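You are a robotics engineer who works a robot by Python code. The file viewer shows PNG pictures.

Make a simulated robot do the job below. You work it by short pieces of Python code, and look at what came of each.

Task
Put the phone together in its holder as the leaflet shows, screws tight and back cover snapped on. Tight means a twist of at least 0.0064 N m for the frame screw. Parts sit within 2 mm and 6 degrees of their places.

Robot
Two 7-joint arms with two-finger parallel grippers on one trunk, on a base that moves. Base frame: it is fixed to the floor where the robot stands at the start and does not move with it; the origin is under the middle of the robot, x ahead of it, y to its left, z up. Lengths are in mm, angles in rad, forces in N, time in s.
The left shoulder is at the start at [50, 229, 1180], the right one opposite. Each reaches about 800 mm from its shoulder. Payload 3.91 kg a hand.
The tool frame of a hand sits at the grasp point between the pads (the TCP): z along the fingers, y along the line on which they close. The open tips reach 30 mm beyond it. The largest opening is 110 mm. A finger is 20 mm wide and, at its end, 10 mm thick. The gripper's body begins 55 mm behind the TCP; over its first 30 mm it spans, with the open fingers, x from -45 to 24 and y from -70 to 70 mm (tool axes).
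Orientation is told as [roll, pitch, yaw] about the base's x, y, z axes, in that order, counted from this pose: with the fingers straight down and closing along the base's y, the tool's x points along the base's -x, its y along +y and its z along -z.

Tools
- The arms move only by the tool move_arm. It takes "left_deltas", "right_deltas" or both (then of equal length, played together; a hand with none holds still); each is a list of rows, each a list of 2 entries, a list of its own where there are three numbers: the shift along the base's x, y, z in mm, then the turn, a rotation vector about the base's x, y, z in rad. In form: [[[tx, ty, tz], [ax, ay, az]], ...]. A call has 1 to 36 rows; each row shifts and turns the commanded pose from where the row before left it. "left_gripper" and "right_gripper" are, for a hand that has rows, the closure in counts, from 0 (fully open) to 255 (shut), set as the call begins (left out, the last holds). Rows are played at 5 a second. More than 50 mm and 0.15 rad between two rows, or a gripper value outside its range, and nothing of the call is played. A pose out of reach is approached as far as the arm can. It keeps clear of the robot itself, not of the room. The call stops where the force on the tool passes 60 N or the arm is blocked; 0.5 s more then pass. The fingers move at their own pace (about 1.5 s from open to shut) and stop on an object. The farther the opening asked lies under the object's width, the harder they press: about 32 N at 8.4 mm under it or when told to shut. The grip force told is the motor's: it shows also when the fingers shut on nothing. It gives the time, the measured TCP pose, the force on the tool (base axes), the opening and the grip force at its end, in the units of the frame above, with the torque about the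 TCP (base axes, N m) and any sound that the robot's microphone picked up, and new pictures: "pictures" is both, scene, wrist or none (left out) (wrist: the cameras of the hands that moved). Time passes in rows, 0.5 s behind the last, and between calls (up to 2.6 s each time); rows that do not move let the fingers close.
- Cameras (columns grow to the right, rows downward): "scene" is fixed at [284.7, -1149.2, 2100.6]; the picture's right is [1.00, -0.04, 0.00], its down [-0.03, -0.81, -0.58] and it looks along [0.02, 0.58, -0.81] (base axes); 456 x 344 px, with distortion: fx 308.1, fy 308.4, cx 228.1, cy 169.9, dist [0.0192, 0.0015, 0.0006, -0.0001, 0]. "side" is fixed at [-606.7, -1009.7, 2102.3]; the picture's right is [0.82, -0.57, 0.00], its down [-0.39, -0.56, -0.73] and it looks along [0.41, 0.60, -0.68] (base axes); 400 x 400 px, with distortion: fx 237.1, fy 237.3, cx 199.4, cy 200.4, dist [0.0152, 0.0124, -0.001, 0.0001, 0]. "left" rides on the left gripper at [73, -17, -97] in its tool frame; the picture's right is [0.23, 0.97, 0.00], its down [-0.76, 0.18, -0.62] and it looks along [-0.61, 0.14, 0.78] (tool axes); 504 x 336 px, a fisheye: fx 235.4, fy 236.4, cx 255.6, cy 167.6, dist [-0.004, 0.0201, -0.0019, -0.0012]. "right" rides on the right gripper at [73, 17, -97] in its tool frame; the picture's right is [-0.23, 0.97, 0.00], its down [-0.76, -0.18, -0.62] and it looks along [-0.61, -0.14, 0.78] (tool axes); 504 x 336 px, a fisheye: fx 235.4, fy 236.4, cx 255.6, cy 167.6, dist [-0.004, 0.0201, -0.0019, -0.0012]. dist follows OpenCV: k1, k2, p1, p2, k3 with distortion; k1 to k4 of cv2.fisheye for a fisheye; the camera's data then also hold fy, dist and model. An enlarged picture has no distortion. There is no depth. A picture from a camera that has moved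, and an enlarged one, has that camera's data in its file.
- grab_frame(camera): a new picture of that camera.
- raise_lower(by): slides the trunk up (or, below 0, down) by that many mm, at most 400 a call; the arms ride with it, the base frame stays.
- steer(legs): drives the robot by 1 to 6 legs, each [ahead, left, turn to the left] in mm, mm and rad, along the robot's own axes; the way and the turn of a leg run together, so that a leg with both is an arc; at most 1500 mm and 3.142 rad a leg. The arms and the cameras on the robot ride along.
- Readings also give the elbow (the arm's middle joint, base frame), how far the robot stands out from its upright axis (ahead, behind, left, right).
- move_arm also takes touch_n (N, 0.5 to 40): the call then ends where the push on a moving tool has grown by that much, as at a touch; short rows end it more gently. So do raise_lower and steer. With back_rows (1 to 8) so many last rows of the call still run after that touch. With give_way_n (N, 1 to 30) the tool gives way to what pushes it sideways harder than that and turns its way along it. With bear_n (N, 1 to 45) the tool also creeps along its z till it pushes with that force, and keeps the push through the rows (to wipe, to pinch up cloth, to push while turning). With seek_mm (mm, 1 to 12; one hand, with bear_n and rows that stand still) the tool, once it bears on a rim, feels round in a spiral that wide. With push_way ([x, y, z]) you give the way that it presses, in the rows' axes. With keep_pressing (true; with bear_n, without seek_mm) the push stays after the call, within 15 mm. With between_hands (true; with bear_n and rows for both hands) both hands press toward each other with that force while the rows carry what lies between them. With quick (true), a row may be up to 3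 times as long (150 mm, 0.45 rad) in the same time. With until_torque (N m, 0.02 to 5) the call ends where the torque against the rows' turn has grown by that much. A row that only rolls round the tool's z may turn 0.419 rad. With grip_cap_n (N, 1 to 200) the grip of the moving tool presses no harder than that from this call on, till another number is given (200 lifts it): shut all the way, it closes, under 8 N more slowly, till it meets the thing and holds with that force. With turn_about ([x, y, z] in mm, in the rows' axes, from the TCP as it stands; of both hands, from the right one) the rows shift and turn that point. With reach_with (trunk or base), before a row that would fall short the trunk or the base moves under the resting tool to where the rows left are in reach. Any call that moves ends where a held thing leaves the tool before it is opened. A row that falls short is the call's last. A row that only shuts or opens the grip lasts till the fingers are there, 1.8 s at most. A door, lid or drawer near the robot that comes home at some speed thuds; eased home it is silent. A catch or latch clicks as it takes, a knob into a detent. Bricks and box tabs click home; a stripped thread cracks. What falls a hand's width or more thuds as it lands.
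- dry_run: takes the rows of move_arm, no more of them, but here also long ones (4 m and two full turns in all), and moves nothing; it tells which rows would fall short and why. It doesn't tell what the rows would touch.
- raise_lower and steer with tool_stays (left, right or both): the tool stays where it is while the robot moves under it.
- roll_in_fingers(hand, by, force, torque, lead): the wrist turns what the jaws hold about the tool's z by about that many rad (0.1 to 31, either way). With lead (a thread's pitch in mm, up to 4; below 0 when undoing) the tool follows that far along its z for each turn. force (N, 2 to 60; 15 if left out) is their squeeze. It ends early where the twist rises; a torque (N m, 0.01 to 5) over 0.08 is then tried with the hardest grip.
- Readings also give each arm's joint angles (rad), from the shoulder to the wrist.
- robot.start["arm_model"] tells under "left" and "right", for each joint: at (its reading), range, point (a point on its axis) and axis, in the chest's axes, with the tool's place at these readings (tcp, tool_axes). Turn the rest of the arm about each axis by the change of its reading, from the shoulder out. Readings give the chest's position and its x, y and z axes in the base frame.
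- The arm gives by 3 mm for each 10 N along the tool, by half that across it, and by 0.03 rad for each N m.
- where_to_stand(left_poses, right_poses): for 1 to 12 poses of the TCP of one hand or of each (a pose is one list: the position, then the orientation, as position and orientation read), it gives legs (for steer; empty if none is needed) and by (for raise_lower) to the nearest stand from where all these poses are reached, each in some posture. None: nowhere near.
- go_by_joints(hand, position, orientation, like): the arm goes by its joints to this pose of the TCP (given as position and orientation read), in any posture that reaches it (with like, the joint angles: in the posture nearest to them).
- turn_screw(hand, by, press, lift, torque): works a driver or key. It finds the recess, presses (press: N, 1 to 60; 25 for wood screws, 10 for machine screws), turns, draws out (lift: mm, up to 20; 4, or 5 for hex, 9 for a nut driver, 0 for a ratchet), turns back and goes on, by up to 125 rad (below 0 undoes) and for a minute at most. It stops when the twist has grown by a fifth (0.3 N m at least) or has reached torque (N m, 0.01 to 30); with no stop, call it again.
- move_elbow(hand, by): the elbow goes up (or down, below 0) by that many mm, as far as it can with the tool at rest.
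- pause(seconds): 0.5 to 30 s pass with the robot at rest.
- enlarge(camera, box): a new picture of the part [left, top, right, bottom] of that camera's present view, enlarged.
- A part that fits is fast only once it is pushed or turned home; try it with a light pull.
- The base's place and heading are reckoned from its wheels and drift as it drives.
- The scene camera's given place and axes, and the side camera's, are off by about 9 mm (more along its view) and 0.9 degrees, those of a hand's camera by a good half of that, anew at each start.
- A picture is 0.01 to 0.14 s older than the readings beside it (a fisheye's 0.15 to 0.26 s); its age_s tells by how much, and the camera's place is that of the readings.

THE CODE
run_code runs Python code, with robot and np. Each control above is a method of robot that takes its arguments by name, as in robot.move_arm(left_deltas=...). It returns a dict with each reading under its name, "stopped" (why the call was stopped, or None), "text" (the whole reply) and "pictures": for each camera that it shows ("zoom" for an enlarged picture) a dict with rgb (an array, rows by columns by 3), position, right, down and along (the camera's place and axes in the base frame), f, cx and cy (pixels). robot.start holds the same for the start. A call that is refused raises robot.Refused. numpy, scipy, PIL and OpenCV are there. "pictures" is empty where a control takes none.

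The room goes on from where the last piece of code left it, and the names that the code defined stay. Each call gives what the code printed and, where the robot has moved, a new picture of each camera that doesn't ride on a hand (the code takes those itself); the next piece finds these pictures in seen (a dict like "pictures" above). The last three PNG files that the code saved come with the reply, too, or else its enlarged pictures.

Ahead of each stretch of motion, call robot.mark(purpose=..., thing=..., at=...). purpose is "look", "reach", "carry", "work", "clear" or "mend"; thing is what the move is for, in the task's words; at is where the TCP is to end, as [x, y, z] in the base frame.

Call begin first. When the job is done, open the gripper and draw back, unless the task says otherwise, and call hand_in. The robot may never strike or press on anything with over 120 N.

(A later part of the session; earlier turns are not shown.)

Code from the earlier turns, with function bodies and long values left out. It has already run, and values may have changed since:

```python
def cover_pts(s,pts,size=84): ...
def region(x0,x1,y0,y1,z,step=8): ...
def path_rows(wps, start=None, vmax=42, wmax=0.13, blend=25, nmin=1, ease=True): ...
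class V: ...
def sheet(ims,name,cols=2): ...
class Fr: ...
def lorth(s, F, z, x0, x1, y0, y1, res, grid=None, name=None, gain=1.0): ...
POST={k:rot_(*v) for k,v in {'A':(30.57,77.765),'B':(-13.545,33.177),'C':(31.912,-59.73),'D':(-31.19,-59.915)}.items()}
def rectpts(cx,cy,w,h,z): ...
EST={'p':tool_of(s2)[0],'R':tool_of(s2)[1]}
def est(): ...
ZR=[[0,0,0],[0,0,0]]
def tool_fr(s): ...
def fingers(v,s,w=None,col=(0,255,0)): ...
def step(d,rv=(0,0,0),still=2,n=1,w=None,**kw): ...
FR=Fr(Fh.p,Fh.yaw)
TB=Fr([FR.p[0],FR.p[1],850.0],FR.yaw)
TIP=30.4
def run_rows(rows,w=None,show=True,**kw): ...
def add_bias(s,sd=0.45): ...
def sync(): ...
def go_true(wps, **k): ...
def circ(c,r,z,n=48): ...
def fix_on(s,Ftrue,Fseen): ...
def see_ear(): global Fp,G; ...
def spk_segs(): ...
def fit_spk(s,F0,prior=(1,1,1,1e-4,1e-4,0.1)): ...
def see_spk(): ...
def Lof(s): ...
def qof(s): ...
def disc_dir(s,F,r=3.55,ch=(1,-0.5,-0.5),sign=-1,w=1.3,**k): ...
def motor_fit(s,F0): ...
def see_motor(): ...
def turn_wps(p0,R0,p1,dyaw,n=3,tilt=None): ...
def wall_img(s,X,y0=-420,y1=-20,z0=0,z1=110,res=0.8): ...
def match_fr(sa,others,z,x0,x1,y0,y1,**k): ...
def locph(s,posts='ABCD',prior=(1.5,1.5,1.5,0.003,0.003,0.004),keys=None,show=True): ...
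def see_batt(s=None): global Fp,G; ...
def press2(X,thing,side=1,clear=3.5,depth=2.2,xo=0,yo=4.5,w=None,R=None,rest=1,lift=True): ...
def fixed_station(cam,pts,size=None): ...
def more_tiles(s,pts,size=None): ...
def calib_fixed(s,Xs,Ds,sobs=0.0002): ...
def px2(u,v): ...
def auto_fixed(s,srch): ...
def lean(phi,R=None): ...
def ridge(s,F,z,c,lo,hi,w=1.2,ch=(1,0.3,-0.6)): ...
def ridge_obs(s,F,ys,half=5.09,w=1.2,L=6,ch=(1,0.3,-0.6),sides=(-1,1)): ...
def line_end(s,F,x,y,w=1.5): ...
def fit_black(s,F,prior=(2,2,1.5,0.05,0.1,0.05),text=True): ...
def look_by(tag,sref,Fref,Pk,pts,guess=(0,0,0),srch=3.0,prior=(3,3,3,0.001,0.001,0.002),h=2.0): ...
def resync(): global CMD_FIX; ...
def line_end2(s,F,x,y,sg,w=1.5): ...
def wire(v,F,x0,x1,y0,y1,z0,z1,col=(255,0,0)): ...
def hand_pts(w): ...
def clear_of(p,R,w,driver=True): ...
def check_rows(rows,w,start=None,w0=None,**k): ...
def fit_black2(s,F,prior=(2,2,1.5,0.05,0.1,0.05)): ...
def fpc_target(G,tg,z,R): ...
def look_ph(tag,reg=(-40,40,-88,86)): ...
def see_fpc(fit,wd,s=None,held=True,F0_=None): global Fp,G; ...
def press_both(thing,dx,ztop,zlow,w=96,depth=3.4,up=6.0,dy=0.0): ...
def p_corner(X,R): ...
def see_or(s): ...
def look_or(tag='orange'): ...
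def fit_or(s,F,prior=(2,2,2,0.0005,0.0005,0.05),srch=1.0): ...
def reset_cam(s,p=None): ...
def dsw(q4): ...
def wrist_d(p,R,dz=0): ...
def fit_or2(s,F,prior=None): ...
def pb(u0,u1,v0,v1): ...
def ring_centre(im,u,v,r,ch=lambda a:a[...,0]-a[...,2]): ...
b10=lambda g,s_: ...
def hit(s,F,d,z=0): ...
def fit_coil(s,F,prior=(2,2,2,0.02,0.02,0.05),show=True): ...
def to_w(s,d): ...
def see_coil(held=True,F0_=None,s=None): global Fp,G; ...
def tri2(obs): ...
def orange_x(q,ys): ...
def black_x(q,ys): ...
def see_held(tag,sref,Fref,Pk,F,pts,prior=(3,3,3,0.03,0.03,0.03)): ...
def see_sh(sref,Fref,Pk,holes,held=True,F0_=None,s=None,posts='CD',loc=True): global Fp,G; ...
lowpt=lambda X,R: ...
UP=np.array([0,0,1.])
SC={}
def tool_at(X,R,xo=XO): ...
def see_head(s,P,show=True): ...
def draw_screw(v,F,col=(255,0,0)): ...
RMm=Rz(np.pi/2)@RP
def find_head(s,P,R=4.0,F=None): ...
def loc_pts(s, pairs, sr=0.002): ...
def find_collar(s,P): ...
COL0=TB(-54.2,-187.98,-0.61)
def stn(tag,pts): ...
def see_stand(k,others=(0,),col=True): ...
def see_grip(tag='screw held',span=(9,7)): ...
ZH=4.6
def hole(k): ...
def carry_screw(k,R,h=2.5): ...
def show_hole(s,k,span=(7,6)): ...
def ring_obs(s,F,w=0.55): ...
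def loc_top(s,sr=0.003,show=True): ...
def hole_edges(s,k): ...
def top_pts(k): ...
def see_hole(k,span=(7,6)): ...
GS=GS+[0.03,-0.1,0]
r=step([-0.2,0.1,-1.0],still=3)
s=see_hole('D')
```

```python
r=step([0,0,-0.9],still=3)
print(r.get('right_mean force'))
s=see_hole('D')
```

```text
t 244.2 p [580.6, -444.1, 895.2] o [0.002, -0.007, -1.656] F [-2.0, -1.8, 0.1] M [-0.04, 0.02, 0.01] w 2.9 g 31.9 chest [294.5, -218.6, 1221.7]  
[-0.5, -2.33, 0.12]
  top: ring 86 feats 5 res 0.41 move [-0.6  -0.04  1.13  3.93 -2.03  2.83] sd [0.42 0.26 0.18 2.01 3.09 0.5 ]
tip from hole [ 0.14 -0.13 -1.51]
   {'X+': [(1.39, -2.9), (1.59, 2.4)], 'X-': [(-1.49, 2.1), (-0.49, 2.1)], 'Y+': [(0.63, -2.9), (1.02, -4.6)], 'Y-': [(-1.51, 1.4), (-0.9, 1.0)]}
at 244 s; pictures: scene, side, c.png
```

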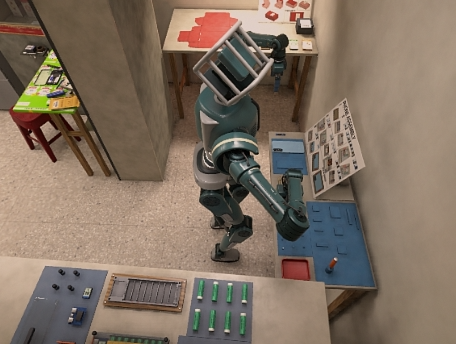

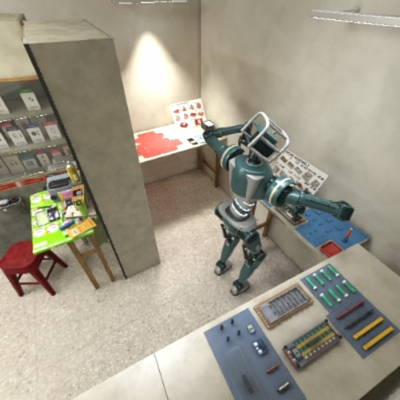

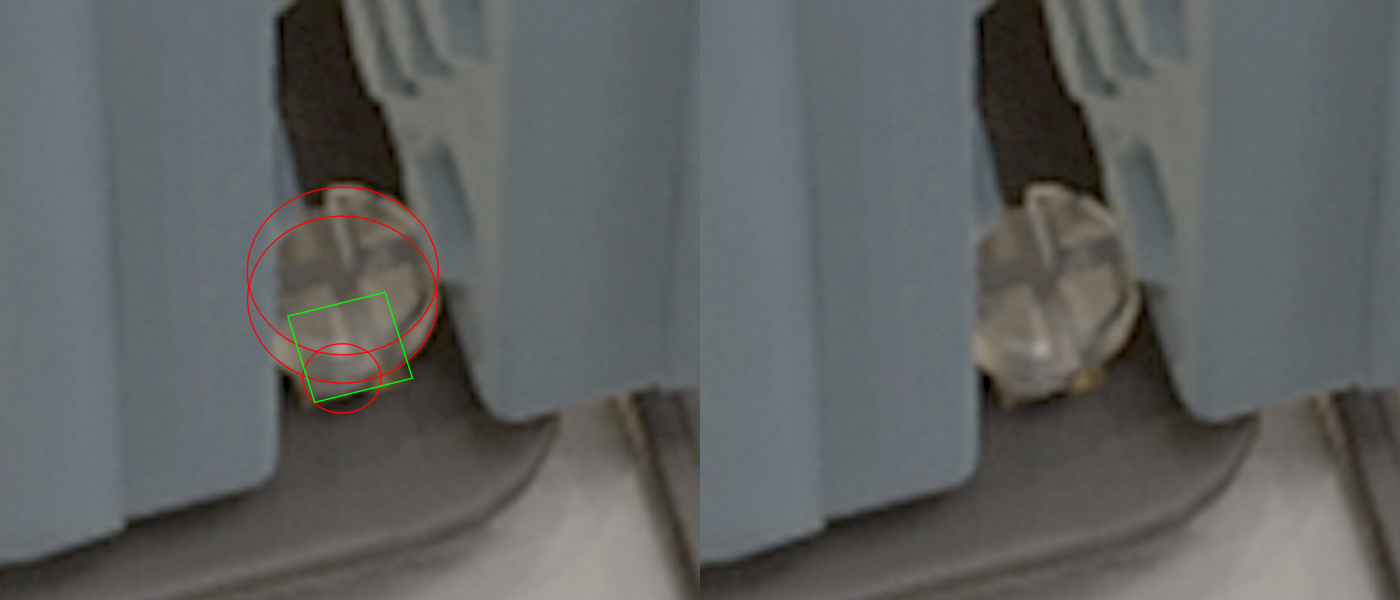

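```python
r=step([0,-0.2,-0.7],still=3)
print(r.get('right_mean force'))
s=see_hole('D')
```

```text
t 245.1 p [581.4, -445.1, 892.6] o [0.002, -0.005, -1.656] F [-0.4, -0.3, 0.0] M [-0.05, 0.05, 0.0] w 2.9 g 32.1 chest [294.5, -218.5, 1221.7]  
[-0.29, -1.29, -0.72]
  top: ring 87 feats 5 res 0.35 move [-0.16 -0.2  -0.3   2.33  1.21  3.23] sd [0.37 0.22 0.16 1.76 2.73 0.47]
tip from hole [ 0.   -0.37 -2.65]
   {'X+': [(1.19, 1.7), (1.45, -2.6)], 'X-': [(-0.92, 2.3), (-0.57, -2.3)], 'Y+': [(0.53, -3.2), (1.05, -5.3)], 'Y-': [(-1.1, 1.3), (-0.71, 1.0)]}
at 245 s; pictures: scene, side, c.png
```

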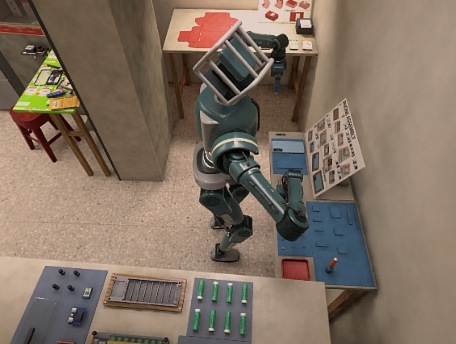

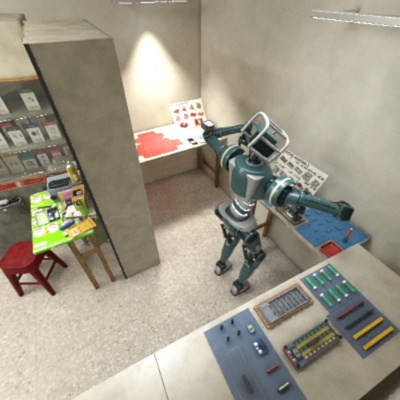

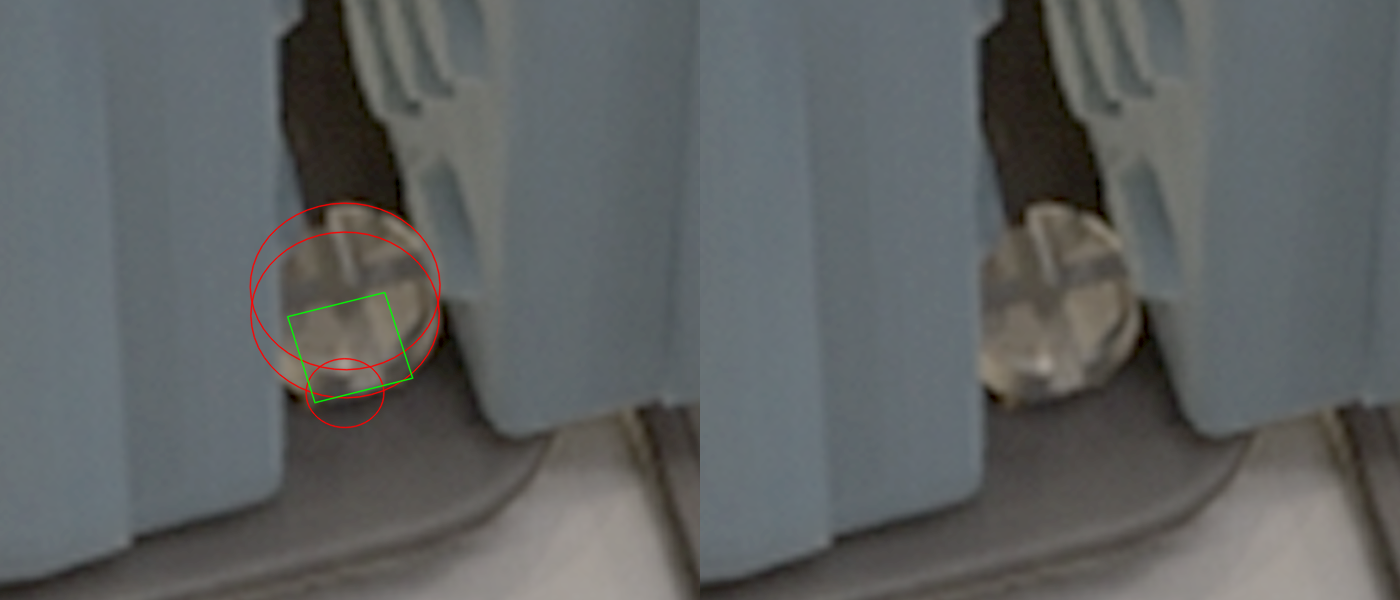

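```python
robot.mark(purpose='clear',thing='frame screw',at=EST['p'].round(1).tolist())
r=run_rows([ZR,ZR,ZR],w=10)
s=stn('screw D free',top_pts('D'));loc_top(s);sD=s
def show_seated(s,k,hts=(1.2,),span=(6,5)):
    Fh=Fr(hole(k),FR.yaw);v=V(s,hole(k)+[0,0,1.5],span,700,gain=1.6,up=UP).line(Fh(rectpts(0,0,2.05,2.05,0)),(0,255,0))
    for h in hts: v.line(Fh(circ((0,0),1.9,h)))
    sheet([v,V(s,hole(k)+[0,0,1.5],span,700,gain=1.6,up=UP)],'c.png')
show_seated(s,'D',(1.2,3.2))
```

```text
t 246.1 p [581.9, -444.2, 893.3] o [0.001, -0.004, -1.654] F [0.1, 0.4, 0.7] M [0.0, -0.02, 0.0] w 10.0 g 0.0 chest [294.6, -218.3, 1221.7]  
  top: ring 86 feats 4 res 0.37 move [ 0.05  0.71  0.82  1.36 -0.57  1.78] sd [0.35 0.22 0.16 1.69 2.59 0.49]
at 246 s; pictures: scene, side, c.png
```

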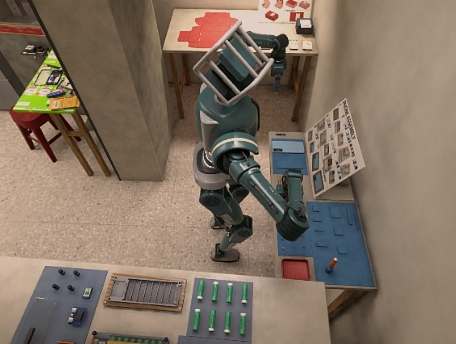

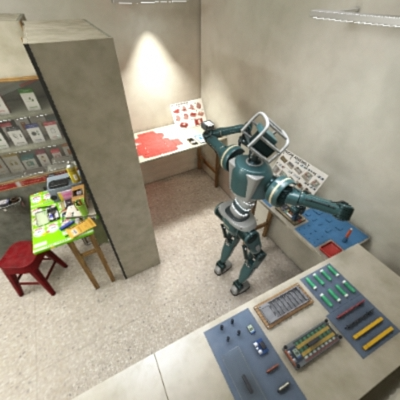

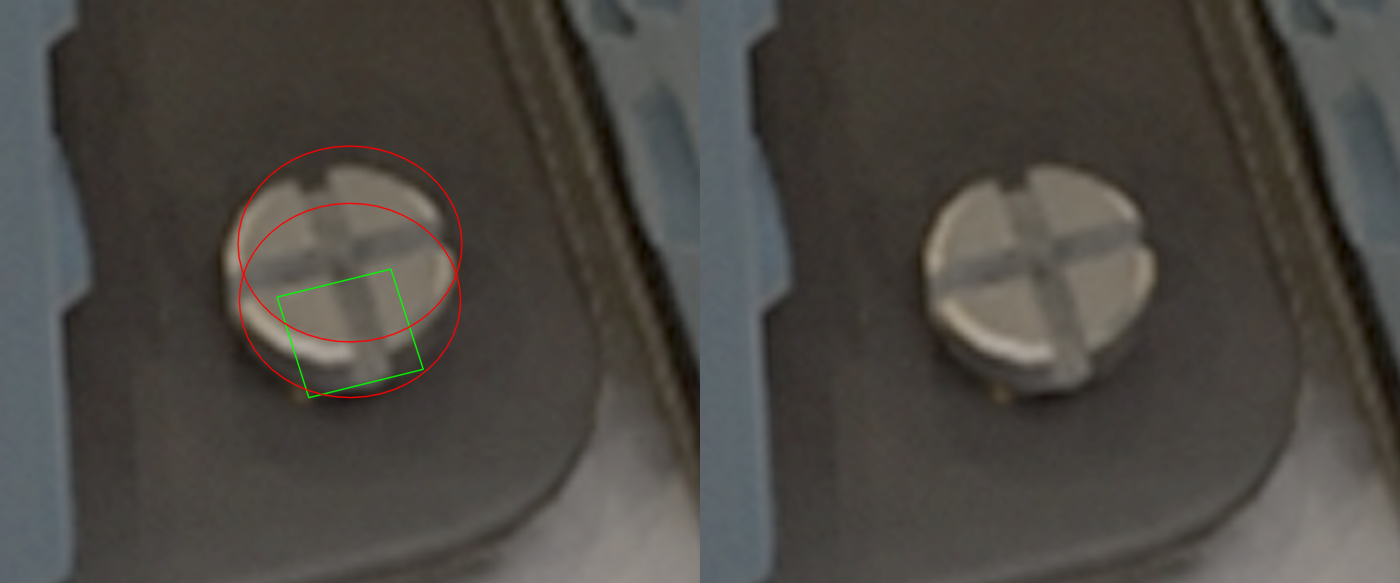

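```python
add_bias(s);sync()
COLS={0:COL0,1:TB(SC[1][0],SC[1][1],-0.61),2:TB(SC[2][0],SC[2][1],-0.7)}
def see_stand(k,others=(),cols=(),col_at=None):
    PH=TB(*SC[k]);cs=[COLS[j] for j in cols]+list(col_at or [])
    s=stn('screw',np.concatenate([TB(region(SC[j][0]-5,SC[j][0]+5,SC[j][1]-5,SC[j][1]+6,0,5)) for j in (k,)+tuple(others)]+[Fr(P,0)(region(-5,5,-5,5,0,5)) for P in cs]))
    a1,c1=find_head(s,PH);prs=[(PH,a1)]
    for j in others: prs.append((TB(*SC[j]),find_head(s,TB(*SC[j])+a1-PH)[0]))
    for P in cs: prs.append((P,find_collar(s,P+a1-PH)[0]))
    loc_pts(s,prs);P2,c_=find_head(s,PH);print('head in tool',tool_fr(s).inv(P2).round(2),c_)
    v=draw_screw(V(s,PH-[0,0,1],(12,9),700,gain=1.3,up=UP),Fr(P2,0));fingers(v,s)
    sheet([v]+[V(s,P,(12,9),700,gain=1.3,up=-TB.R[:,1]).line(Fr(P,0)(circ((0,0),0.85,0))) for P in cs[:1]],'c.png');return s
def reach_screw(k,depth=1.4,R=None):
    R=RMm if R is None else R;c=est();PH=TB(*SC[k]);pp=tool_at(PH-[0,0,depth],R,6.3);zt=max(c[0][2]+12,pp[2]+18)
    wps=[(np.r_[c[0][:2],zt],c[1]),(np.r_[pp[:2],zt-3],R),(pp+[0,0,7],R)]
    check_rows(path_rows(wps,start=c,blend=10),9)
    robot.mark(purpose='reach',thing='frame screw',at=pp.round(1).tolist())
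    return go_true(wps,tail=(pp,[0.45,0.35,0.2]),still=3,blend=10)
r=reach_screw(2)
s=see_stand(2,cols=(1,))
```

```text
clear: driver, its stand, leaflet, wall, lowest z [127.  137.6 128.8 285.8   7.1] at [6 6 0 0 6] of 7
t 248.8 p [540.3, -654.4, 882.6] o [0.001, -0.004, -1.657] F [0.3, 0.5, 0.3] M [-0.03, -0.01, 0.02] w 10.0 g 0.0 chest [295.6, -219.0, 1219.6]  
  n 0 2 med res 0.000 out 0 sd [0.03 0.05 0.16] [2. 2. 1.] dsize []
  fix Fr([ 0.81  0.58 -0.23], yaw 0.0008, up [ 0. -0.])
head in tool [ 7.06  0.64 29.21] [ 0.003 -0.008  1.886  0.043]
at 249 s; pictures: scene, side, c.png
```

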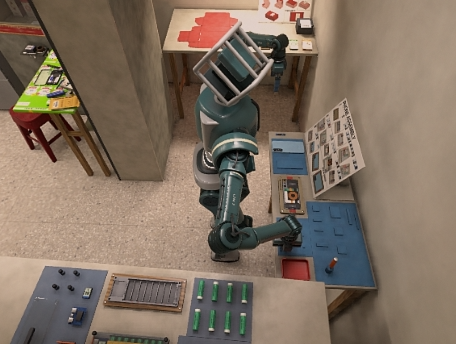

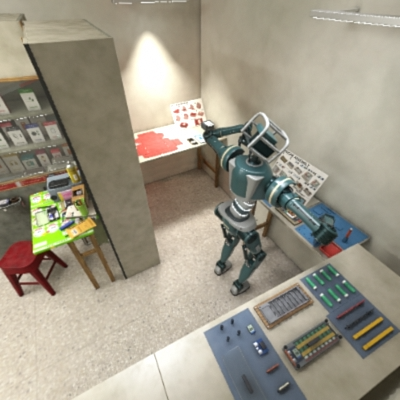

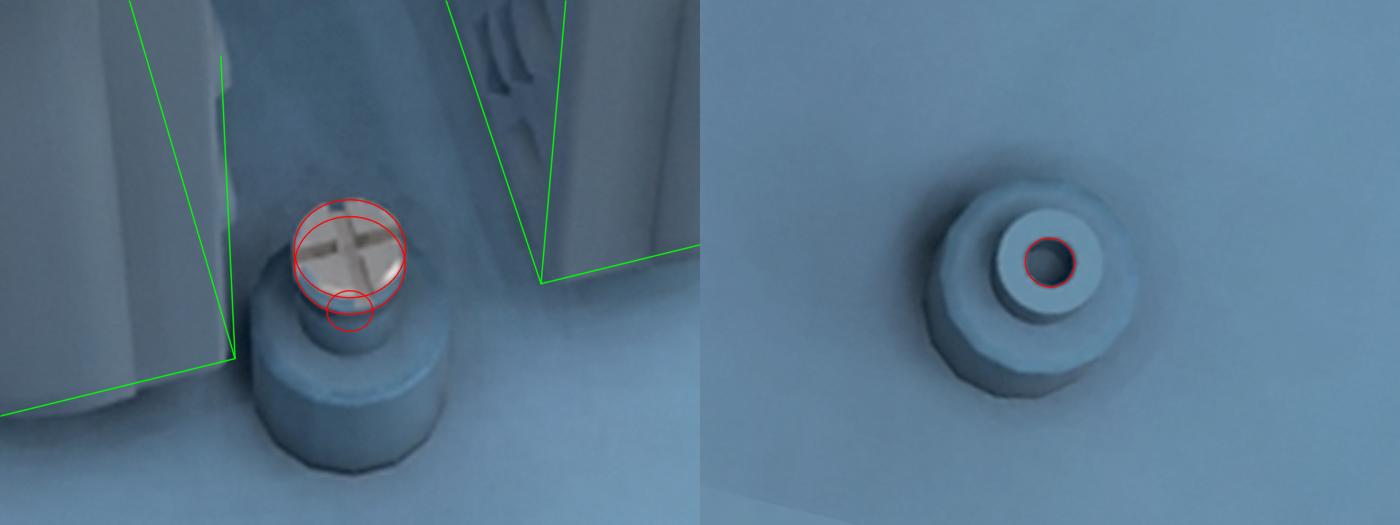

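```python
add_bias(s)
r=step(EST['R']@[0.3,0.65,0.3],still=3)
s=see_stand(2,cols=(1,))
```

```text
t 249.7 p [540.4, -653.2, 883.2] o [0.002, -0.004, -1.657] F [0.4, -0.3, -0.8] M [-0.01, 0.01, 0.03] w 10.0 g 0.2 chest [295.6, -219.1, 1219.6]  
  n 0 2 med res 0.001 out 0 sd [0.04 0.06 0.16] [2. 2. 1.] dsize []
  fix Fr([-0.47 -0.89 -0.32], yaw 0.0010, up [ 0. -0.])
head in tool [ 5.84 -0.4  29.23] [ 0.001 -0.001  1.899  0.051]
at 250 s; pictures: scene, side, c.png
```

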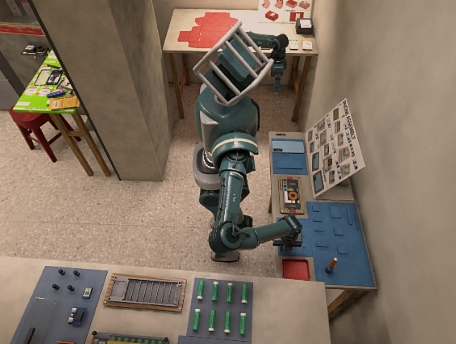

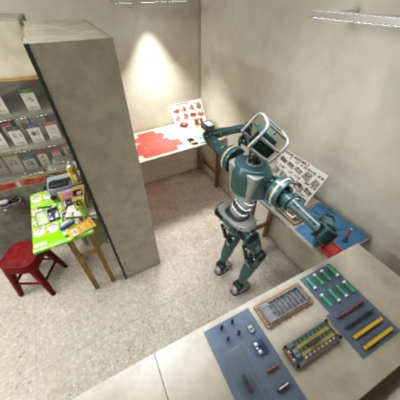

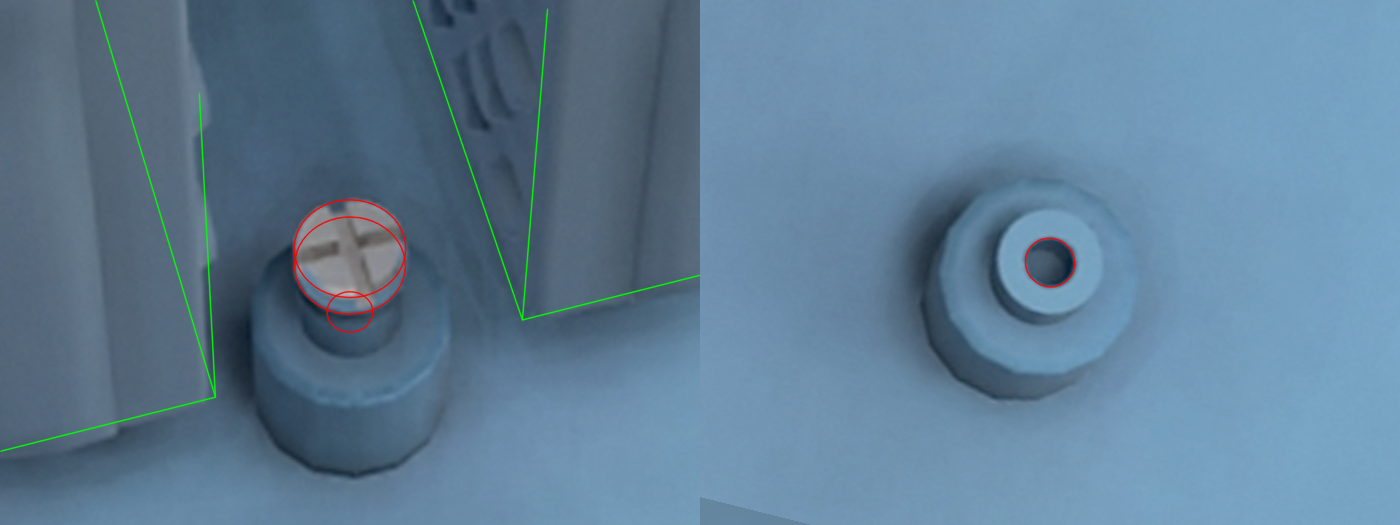

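```python
add_bias(s);sync();GS=tool_fr(s).inv(TB(*SC[2]));GS[1]=-0.1
r=run_rows([ZR,ZR,ZR],w=1.7)
s=see_grip()
```

```text
t 250.9 p [540.3, -653.2, 883.1] o [0.001, -0.004, -1.657] F [-0.2, -0.5, 0.2] M [0.04, 0.06, 0.01] w 3.1 g 32.2 chest [295.5, -219.0, 1219.6]
at 251 s; pictures: scene, side, c.png
```

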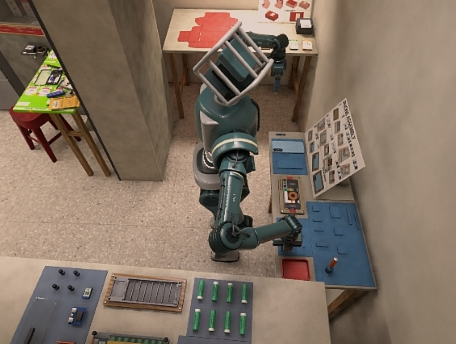

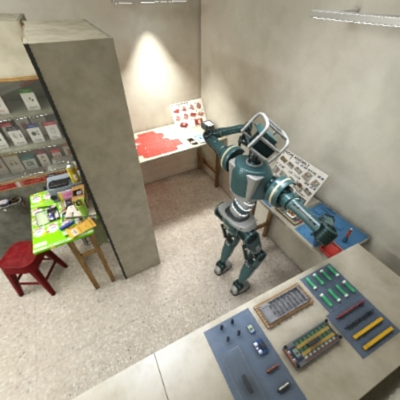

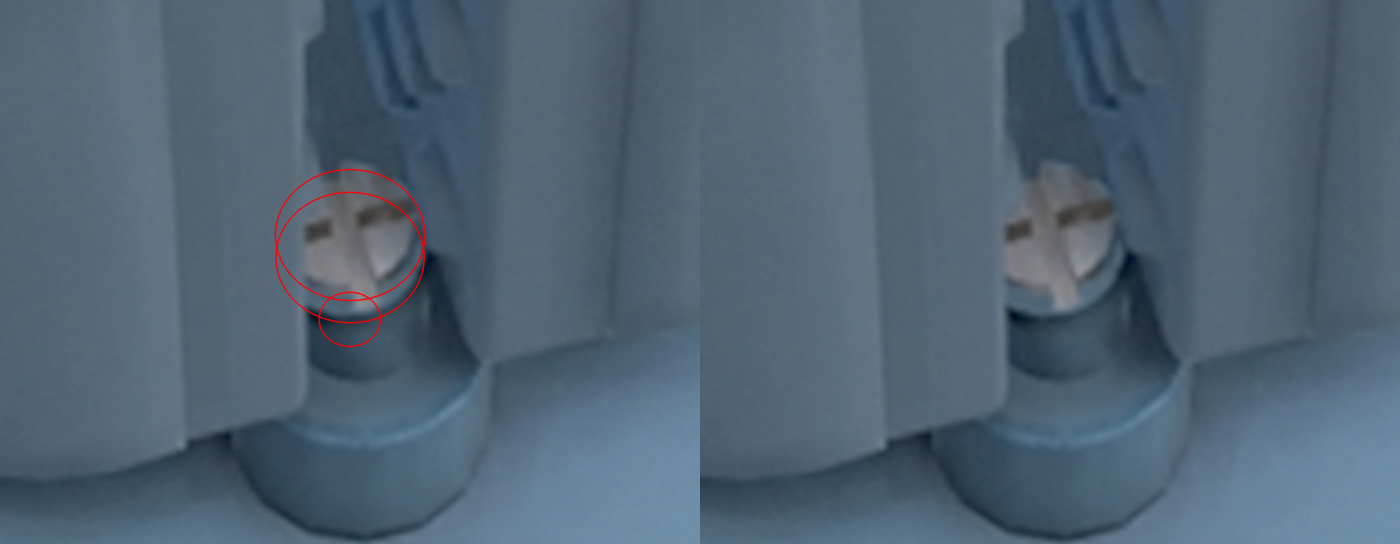

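```python
GS=GS+[0,0,-0.5]
r=carry_screw('C',EST['R'],h=1.5)
s=see_hole('C')
```

```text
clear: driver, its stand, leaflet, wall, lowest z [127.1 138.7  80.8 223.2   9.3] at [0 0 7 7 0] of 8
t 253.8 p [643.7, -448.5, 897.2] o [0.002, -0.004, -1.657] F [-0.5, -0.2, 0.1] M [-0.01, -0.03, -0.01] w 3.1 g 32.3 chest [294.7, -218.6, 1221.1]  
  top: ring 96 feats 2 res 0.39 move [ 0.08  0.26  1.11  0.97 -0.34  0.35] sd [0.31 0.25 0.19 1.69 2.36 0.77]
tip from hole [0.12 0.38 2.54]
   {'X+': [(0.91, -3.0), (1.17, 6.5)], 'X-': [(-1.18, 4.0), (-0.61, -1.1)], 'Y+': [(0.61, 0.4), (0.97, -1.2)], 'Y-': [(-1.44, -1.8), (-0.85, 1.3)]}
at 254 s; pictures: scene, side, c.png
```

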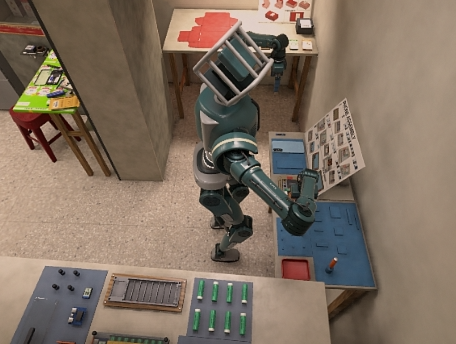

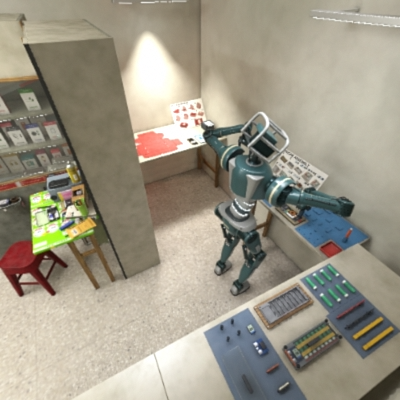

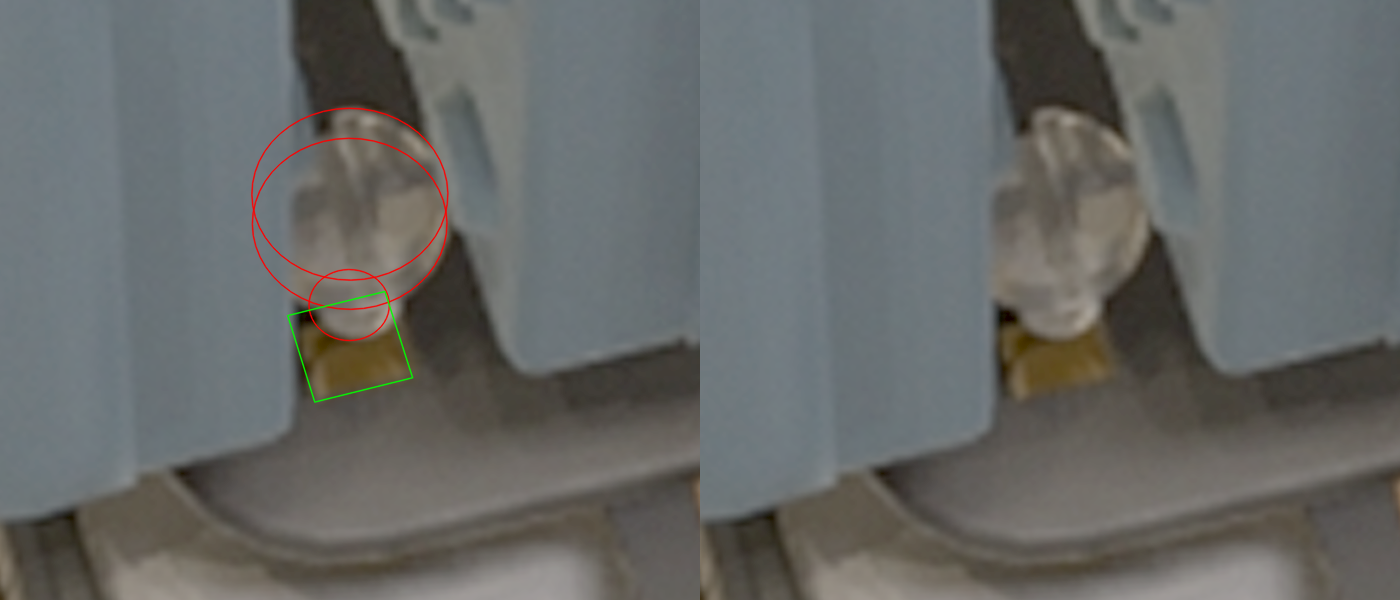

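```python
add_bias(s)
r=run_rows([[[0.05,-0.3,-1.5],[0,0,0]],[[0,0,-1.1],[0,0,0]],ZR,ZR,ZR]);print(r.get('right_mean force'))
s=see_hole('C')
```

```text
t 254.9 p [642.9, -447.7, 896.0] o [0.002, -0.004, -1.657] F [1.0, -0.7, -0.4] M [0.01, -0.02, 0.0] w 3.1 g 31.5 chest [294.7, -218.6, 1221.1]  
[0.34, 0.01, 0.16]
  top: ring 96 feats 0 res 0.43 move [ 0.09  0.17 -0.34  0.83  1.74 -0.01] sd [0.36 0.36 0.21 2.44 2.72 3.  ]
tip from hole [ 0.02  0.32 -0.42]
   {'X+': [(1.02, -3.3), (1.25, 3.0)], 'X-': [(-1.12, 1.5), (-0.63, -1.6)], 'Y+': [(1.17, -5.6)], 'Y-': [(-1.58, 1.2), (-0.87, 1.0)]}
at 255 s; pictures: scene, side, c.png
```

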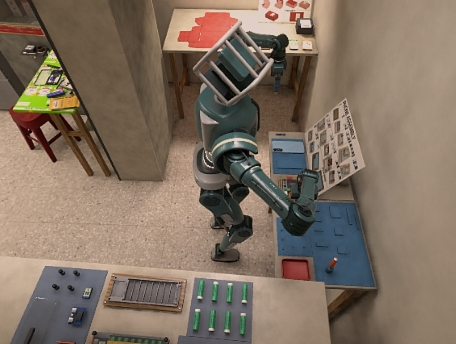

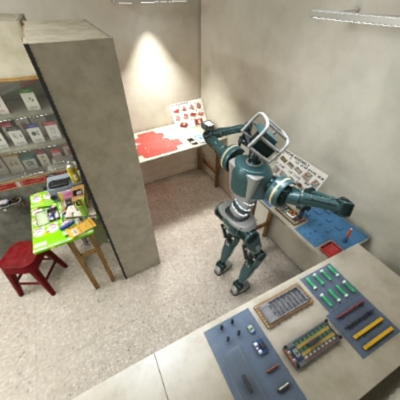

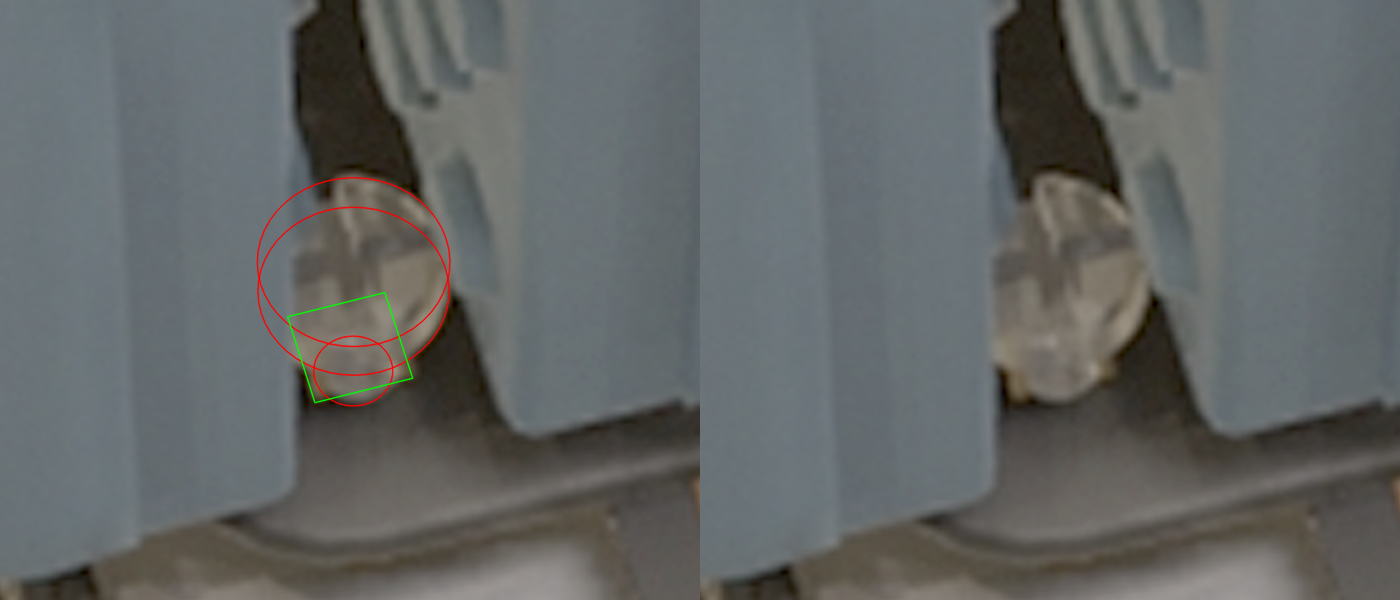

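```python
r=run_rows([[[0.0,-0.25,-0.7],[0,0,0]],[[0,0,-0.9],[0,0,0]],ZR,ZR,ZR]);print(r.get('right_mean force'))
s=see_hole('C')
```

```text
t 256.0 p [643.5, -448.6, 893.3] o [0.001, -0.002, -1.657] F [-0.5, -0.7, -0.9] M [0.0, 0.0, 0.04] w 3.1 g 31.8 chest [294.8, -218.5, 1221.1]  
[0.01, 0.69, -0.65]
  top: ring 96 feats 0 res 0.37 move [-0.33 -0.41 -0.62 -0.4   0.51  0.01] sd [0.31 0.34 0.19 2.36 2.38 3.  ]
tip from hole [-0.29 -0.38 -2.59]
   {'X+': [(0.88, 2.2), (1.16, -2.7)], 'X-': [(-1.19, 2.0), (-0.81, -3.1)], 'Y+': [(0.65, -4.3), (1.2, -5.1)], 'Y-': [(-1.56, -0.6), (-0.9, 1.3)]}
at 256 s; pictures: scene, side, c.png
```

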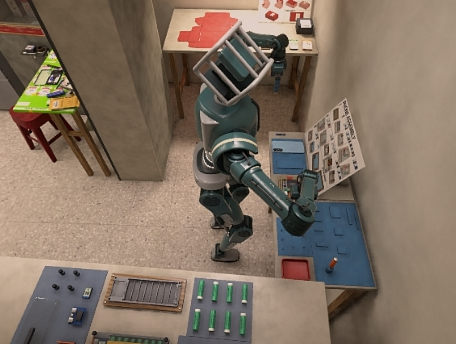

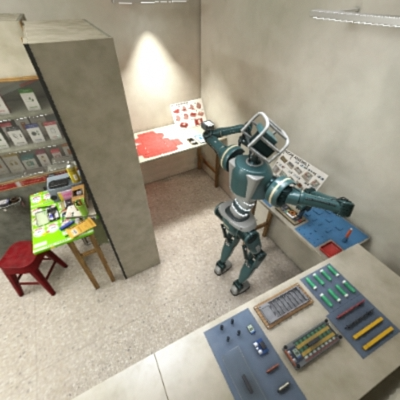

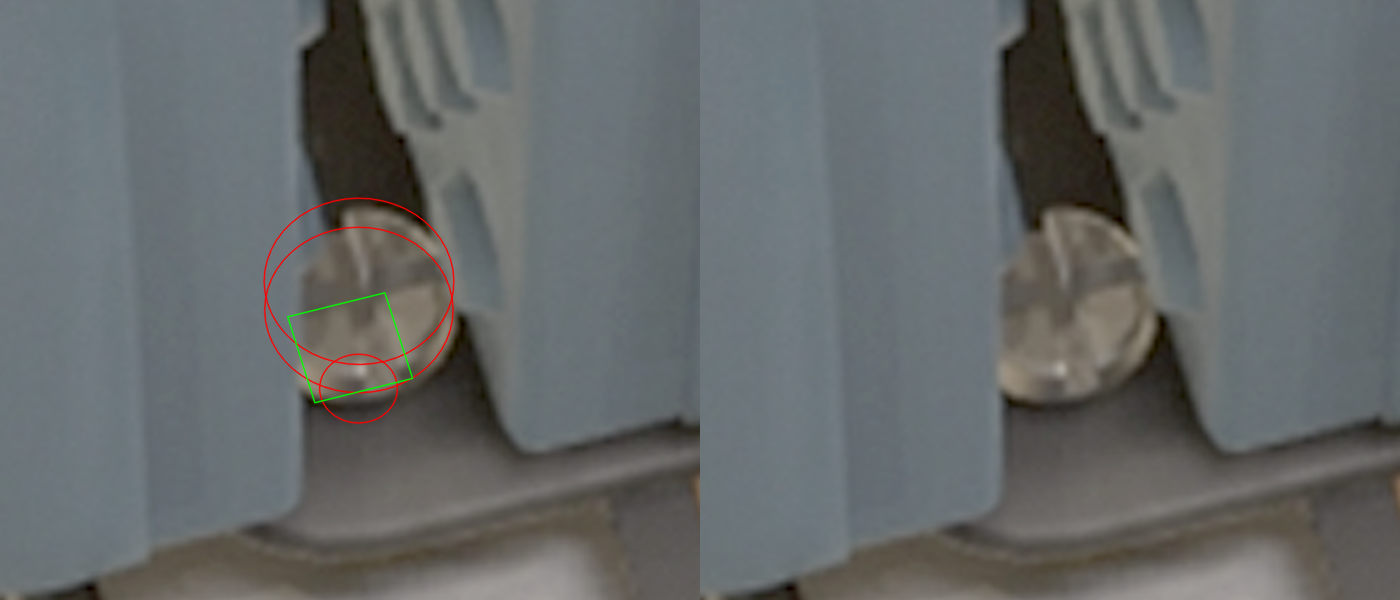

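```python
robot.mark(purpose='clear',thing='frame screw',at=EST['p'].round(1).tolist())
r=run_rows([ZR,ZR,ZR],w=10)
s=stn('screw C free',top_pts('C'));loc_top(s);sC=s;show_seated(s,'C',(1.2,2.55))
```

```text
t 257.0 p [643.4, -448.6, 893.3] o [0.001, -0.002, -1.657] F [-0.3, 0.1, -1.0] M [0.02, -0.02, -0.01] w 9.6 g 0.0 chest [294.7, -218.6, 1221.1]  ['heard: pop']
  top: ring 96 feats 0 res 0.40 move [-0.07 -0.01 -0.04 -0.15  0.34 -0.  ] sd [0.31 0.34 0.19 2.37 2.37 3.  ]
at 257 s; pictures: scene, side, c.png
```

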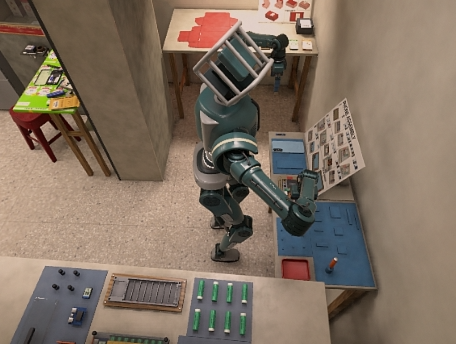

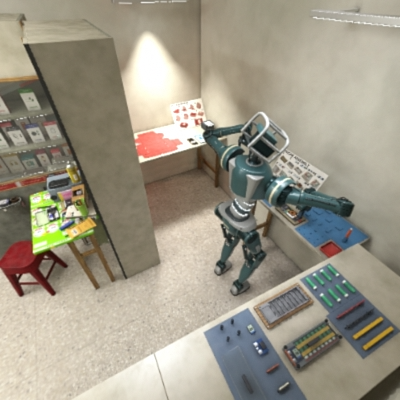

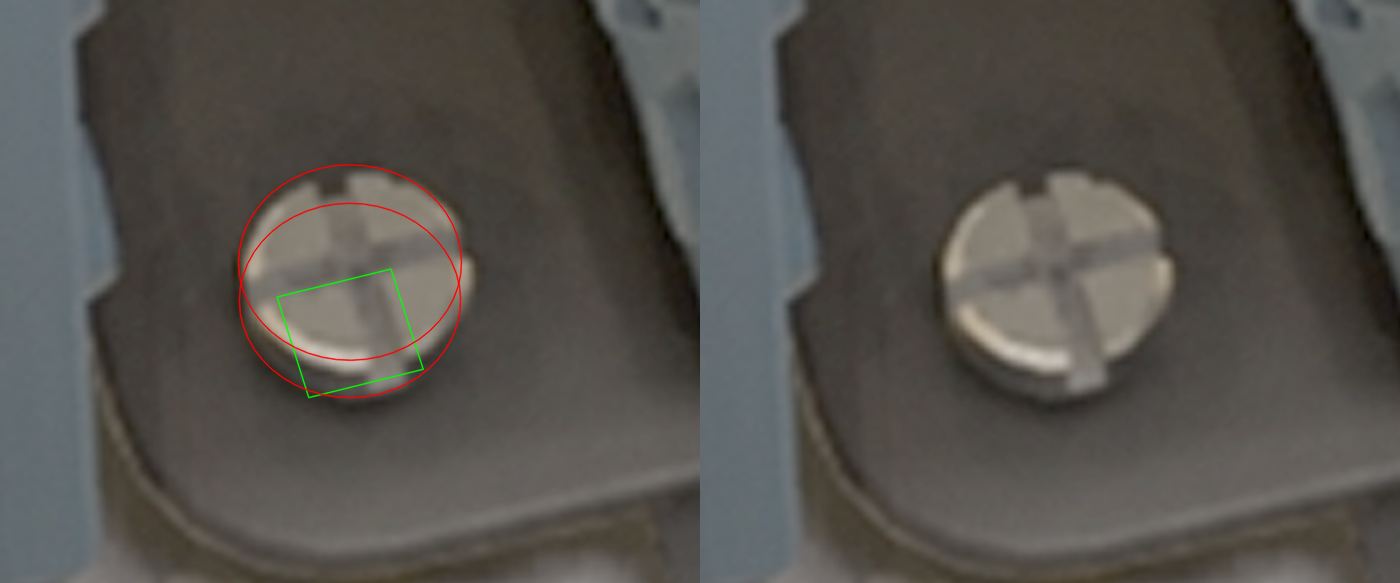

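```python
print(r['text'][-400:])
cover_pts(s,FR(region(-40,40,-86,20,4,9)))
a=lorth(s,FR,ZH,-42,42,-86,20,0.09,grid=10,gain=1.5);b=lorth(sD,FR,ZH,-42,42,-86,20,0.09,grid=10,gain=1.5);sheet([a,b],'c.png',cols=1)
sheet([V(s,hole('D')+[0,0,1.5],(7,6),600,gain=1.6,up=UP).line(Fr(hole('D'),FR.yaw)(circ((0,0),1.9,2.55))),V(s,FR(0,-66,4),(45,22),900,gain=1.6,up=UP)],'d.png')
```

```text
, 1.002, -2.061, 2.143, -1.869, 1.162, -0.271]
right_elbow: [528.7, -698.4, 1211.3]
right joints allow a turn about the tool's z of: [3.316, -2.793]
trunk travel left (down, up): [-442.0, 61.0]
robot x, y, heading: [291.2, -222.2, 0.008]
stands out: [405.0, 295.0, 601.0, 549.0]
chest position: [294.7, -218.6, 1221.1]
chest axes: [[1.0, 0.0083, 0.0], [-0.0083, 1.0, 0.0], [0.0, 0.0, 1.0]]
heard: pop
at 257 s; pictures: c.png, d.png
```

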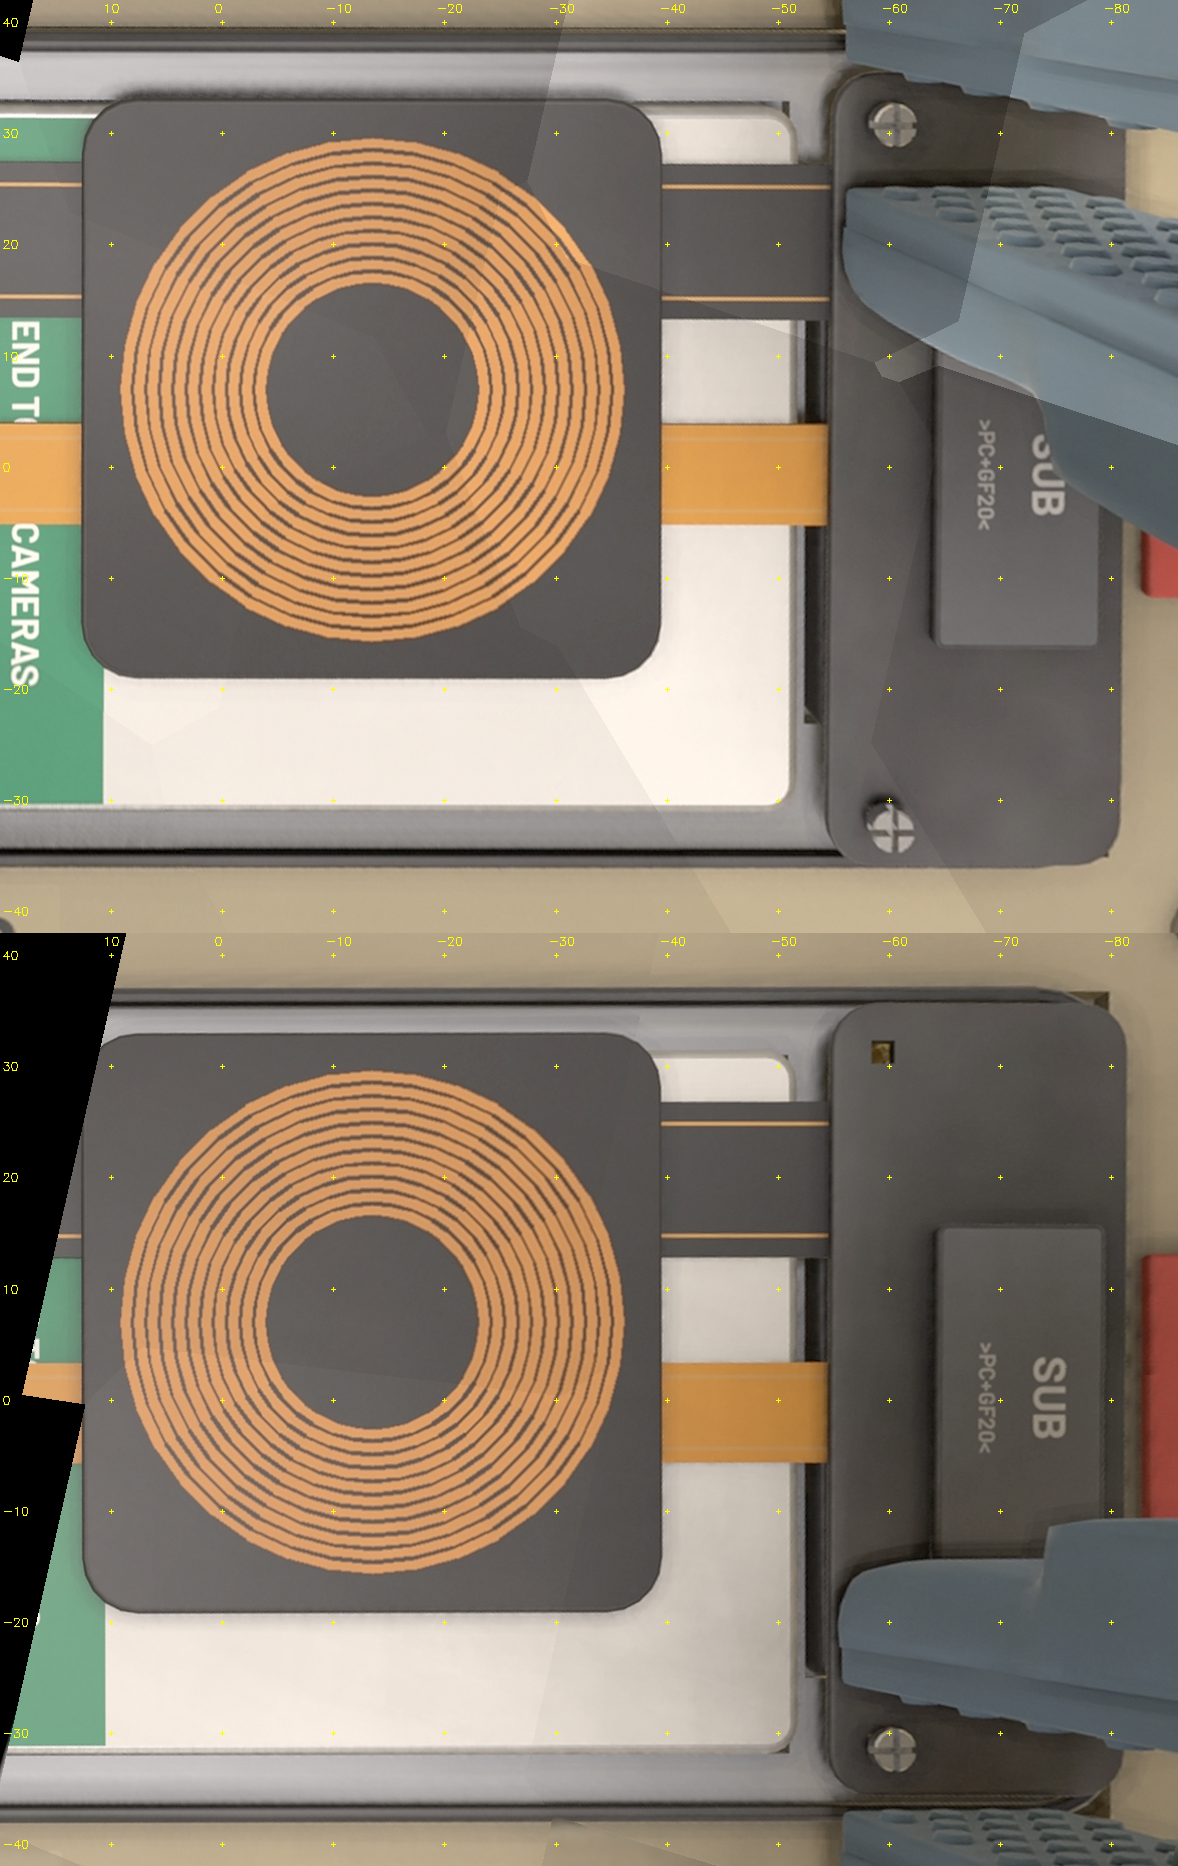

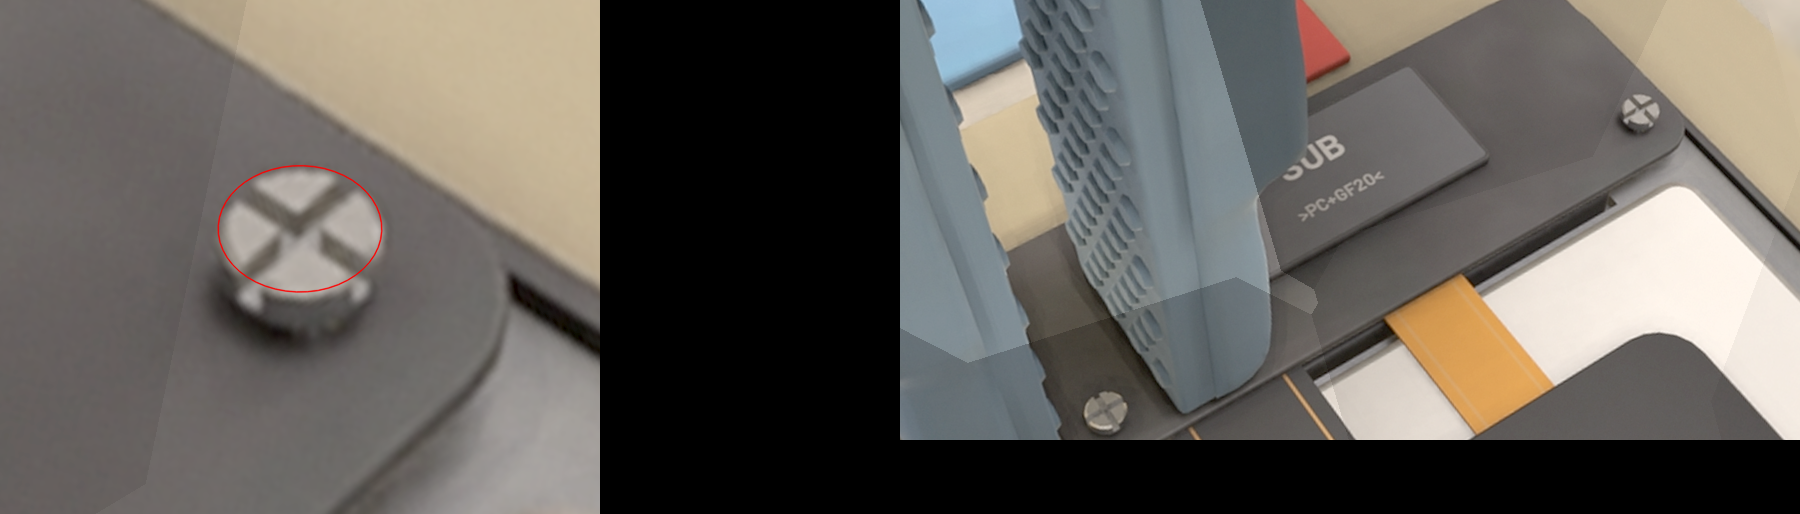

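```python
add_bias(s);sync();T_=tool_fr(s);tipz=FR.inv(T_(0,0,TIP));print(tipz)
tp=FR(0,-68.5,ZH+1.55);pp=tp-EST['R']@[0,0,TIP];robot.mark(purpose='mend',thing='SUB shield',at=pp.round(1).tolist())
d=pp-EST['p'];up=4.8
rows=[[[0,0,up],[0,0,0]],[[d[0]*0.5,d[1]*0.5,0.4],[0,0,0]],[[d[0]*0.5,d[1]*0.5,-0.4],[0,0,0]]]+[[[0,0,(d[2]-up-2.2)*f],[0,0,0]] for f in(0.3,0.4,0.3)]+[ZR]*3
r=run_rows(rows);print(r.get('right_mean force'))
```

```text
[ 30.924 -65.655   4.932]
t 258.9 p [611.5, -449.0, 894.1] o [0.001, -0.006, -1.655] F [-0.4, -0.5, 3.8] M [-0.01, 0.01, -0.01] w 9.6 g 0.1 chest [294.5, -218.5, 1221.1]  ['heard: snap']
[-0.67, -0.65, 3.85]
at 259 s; pictures: scene, side
```

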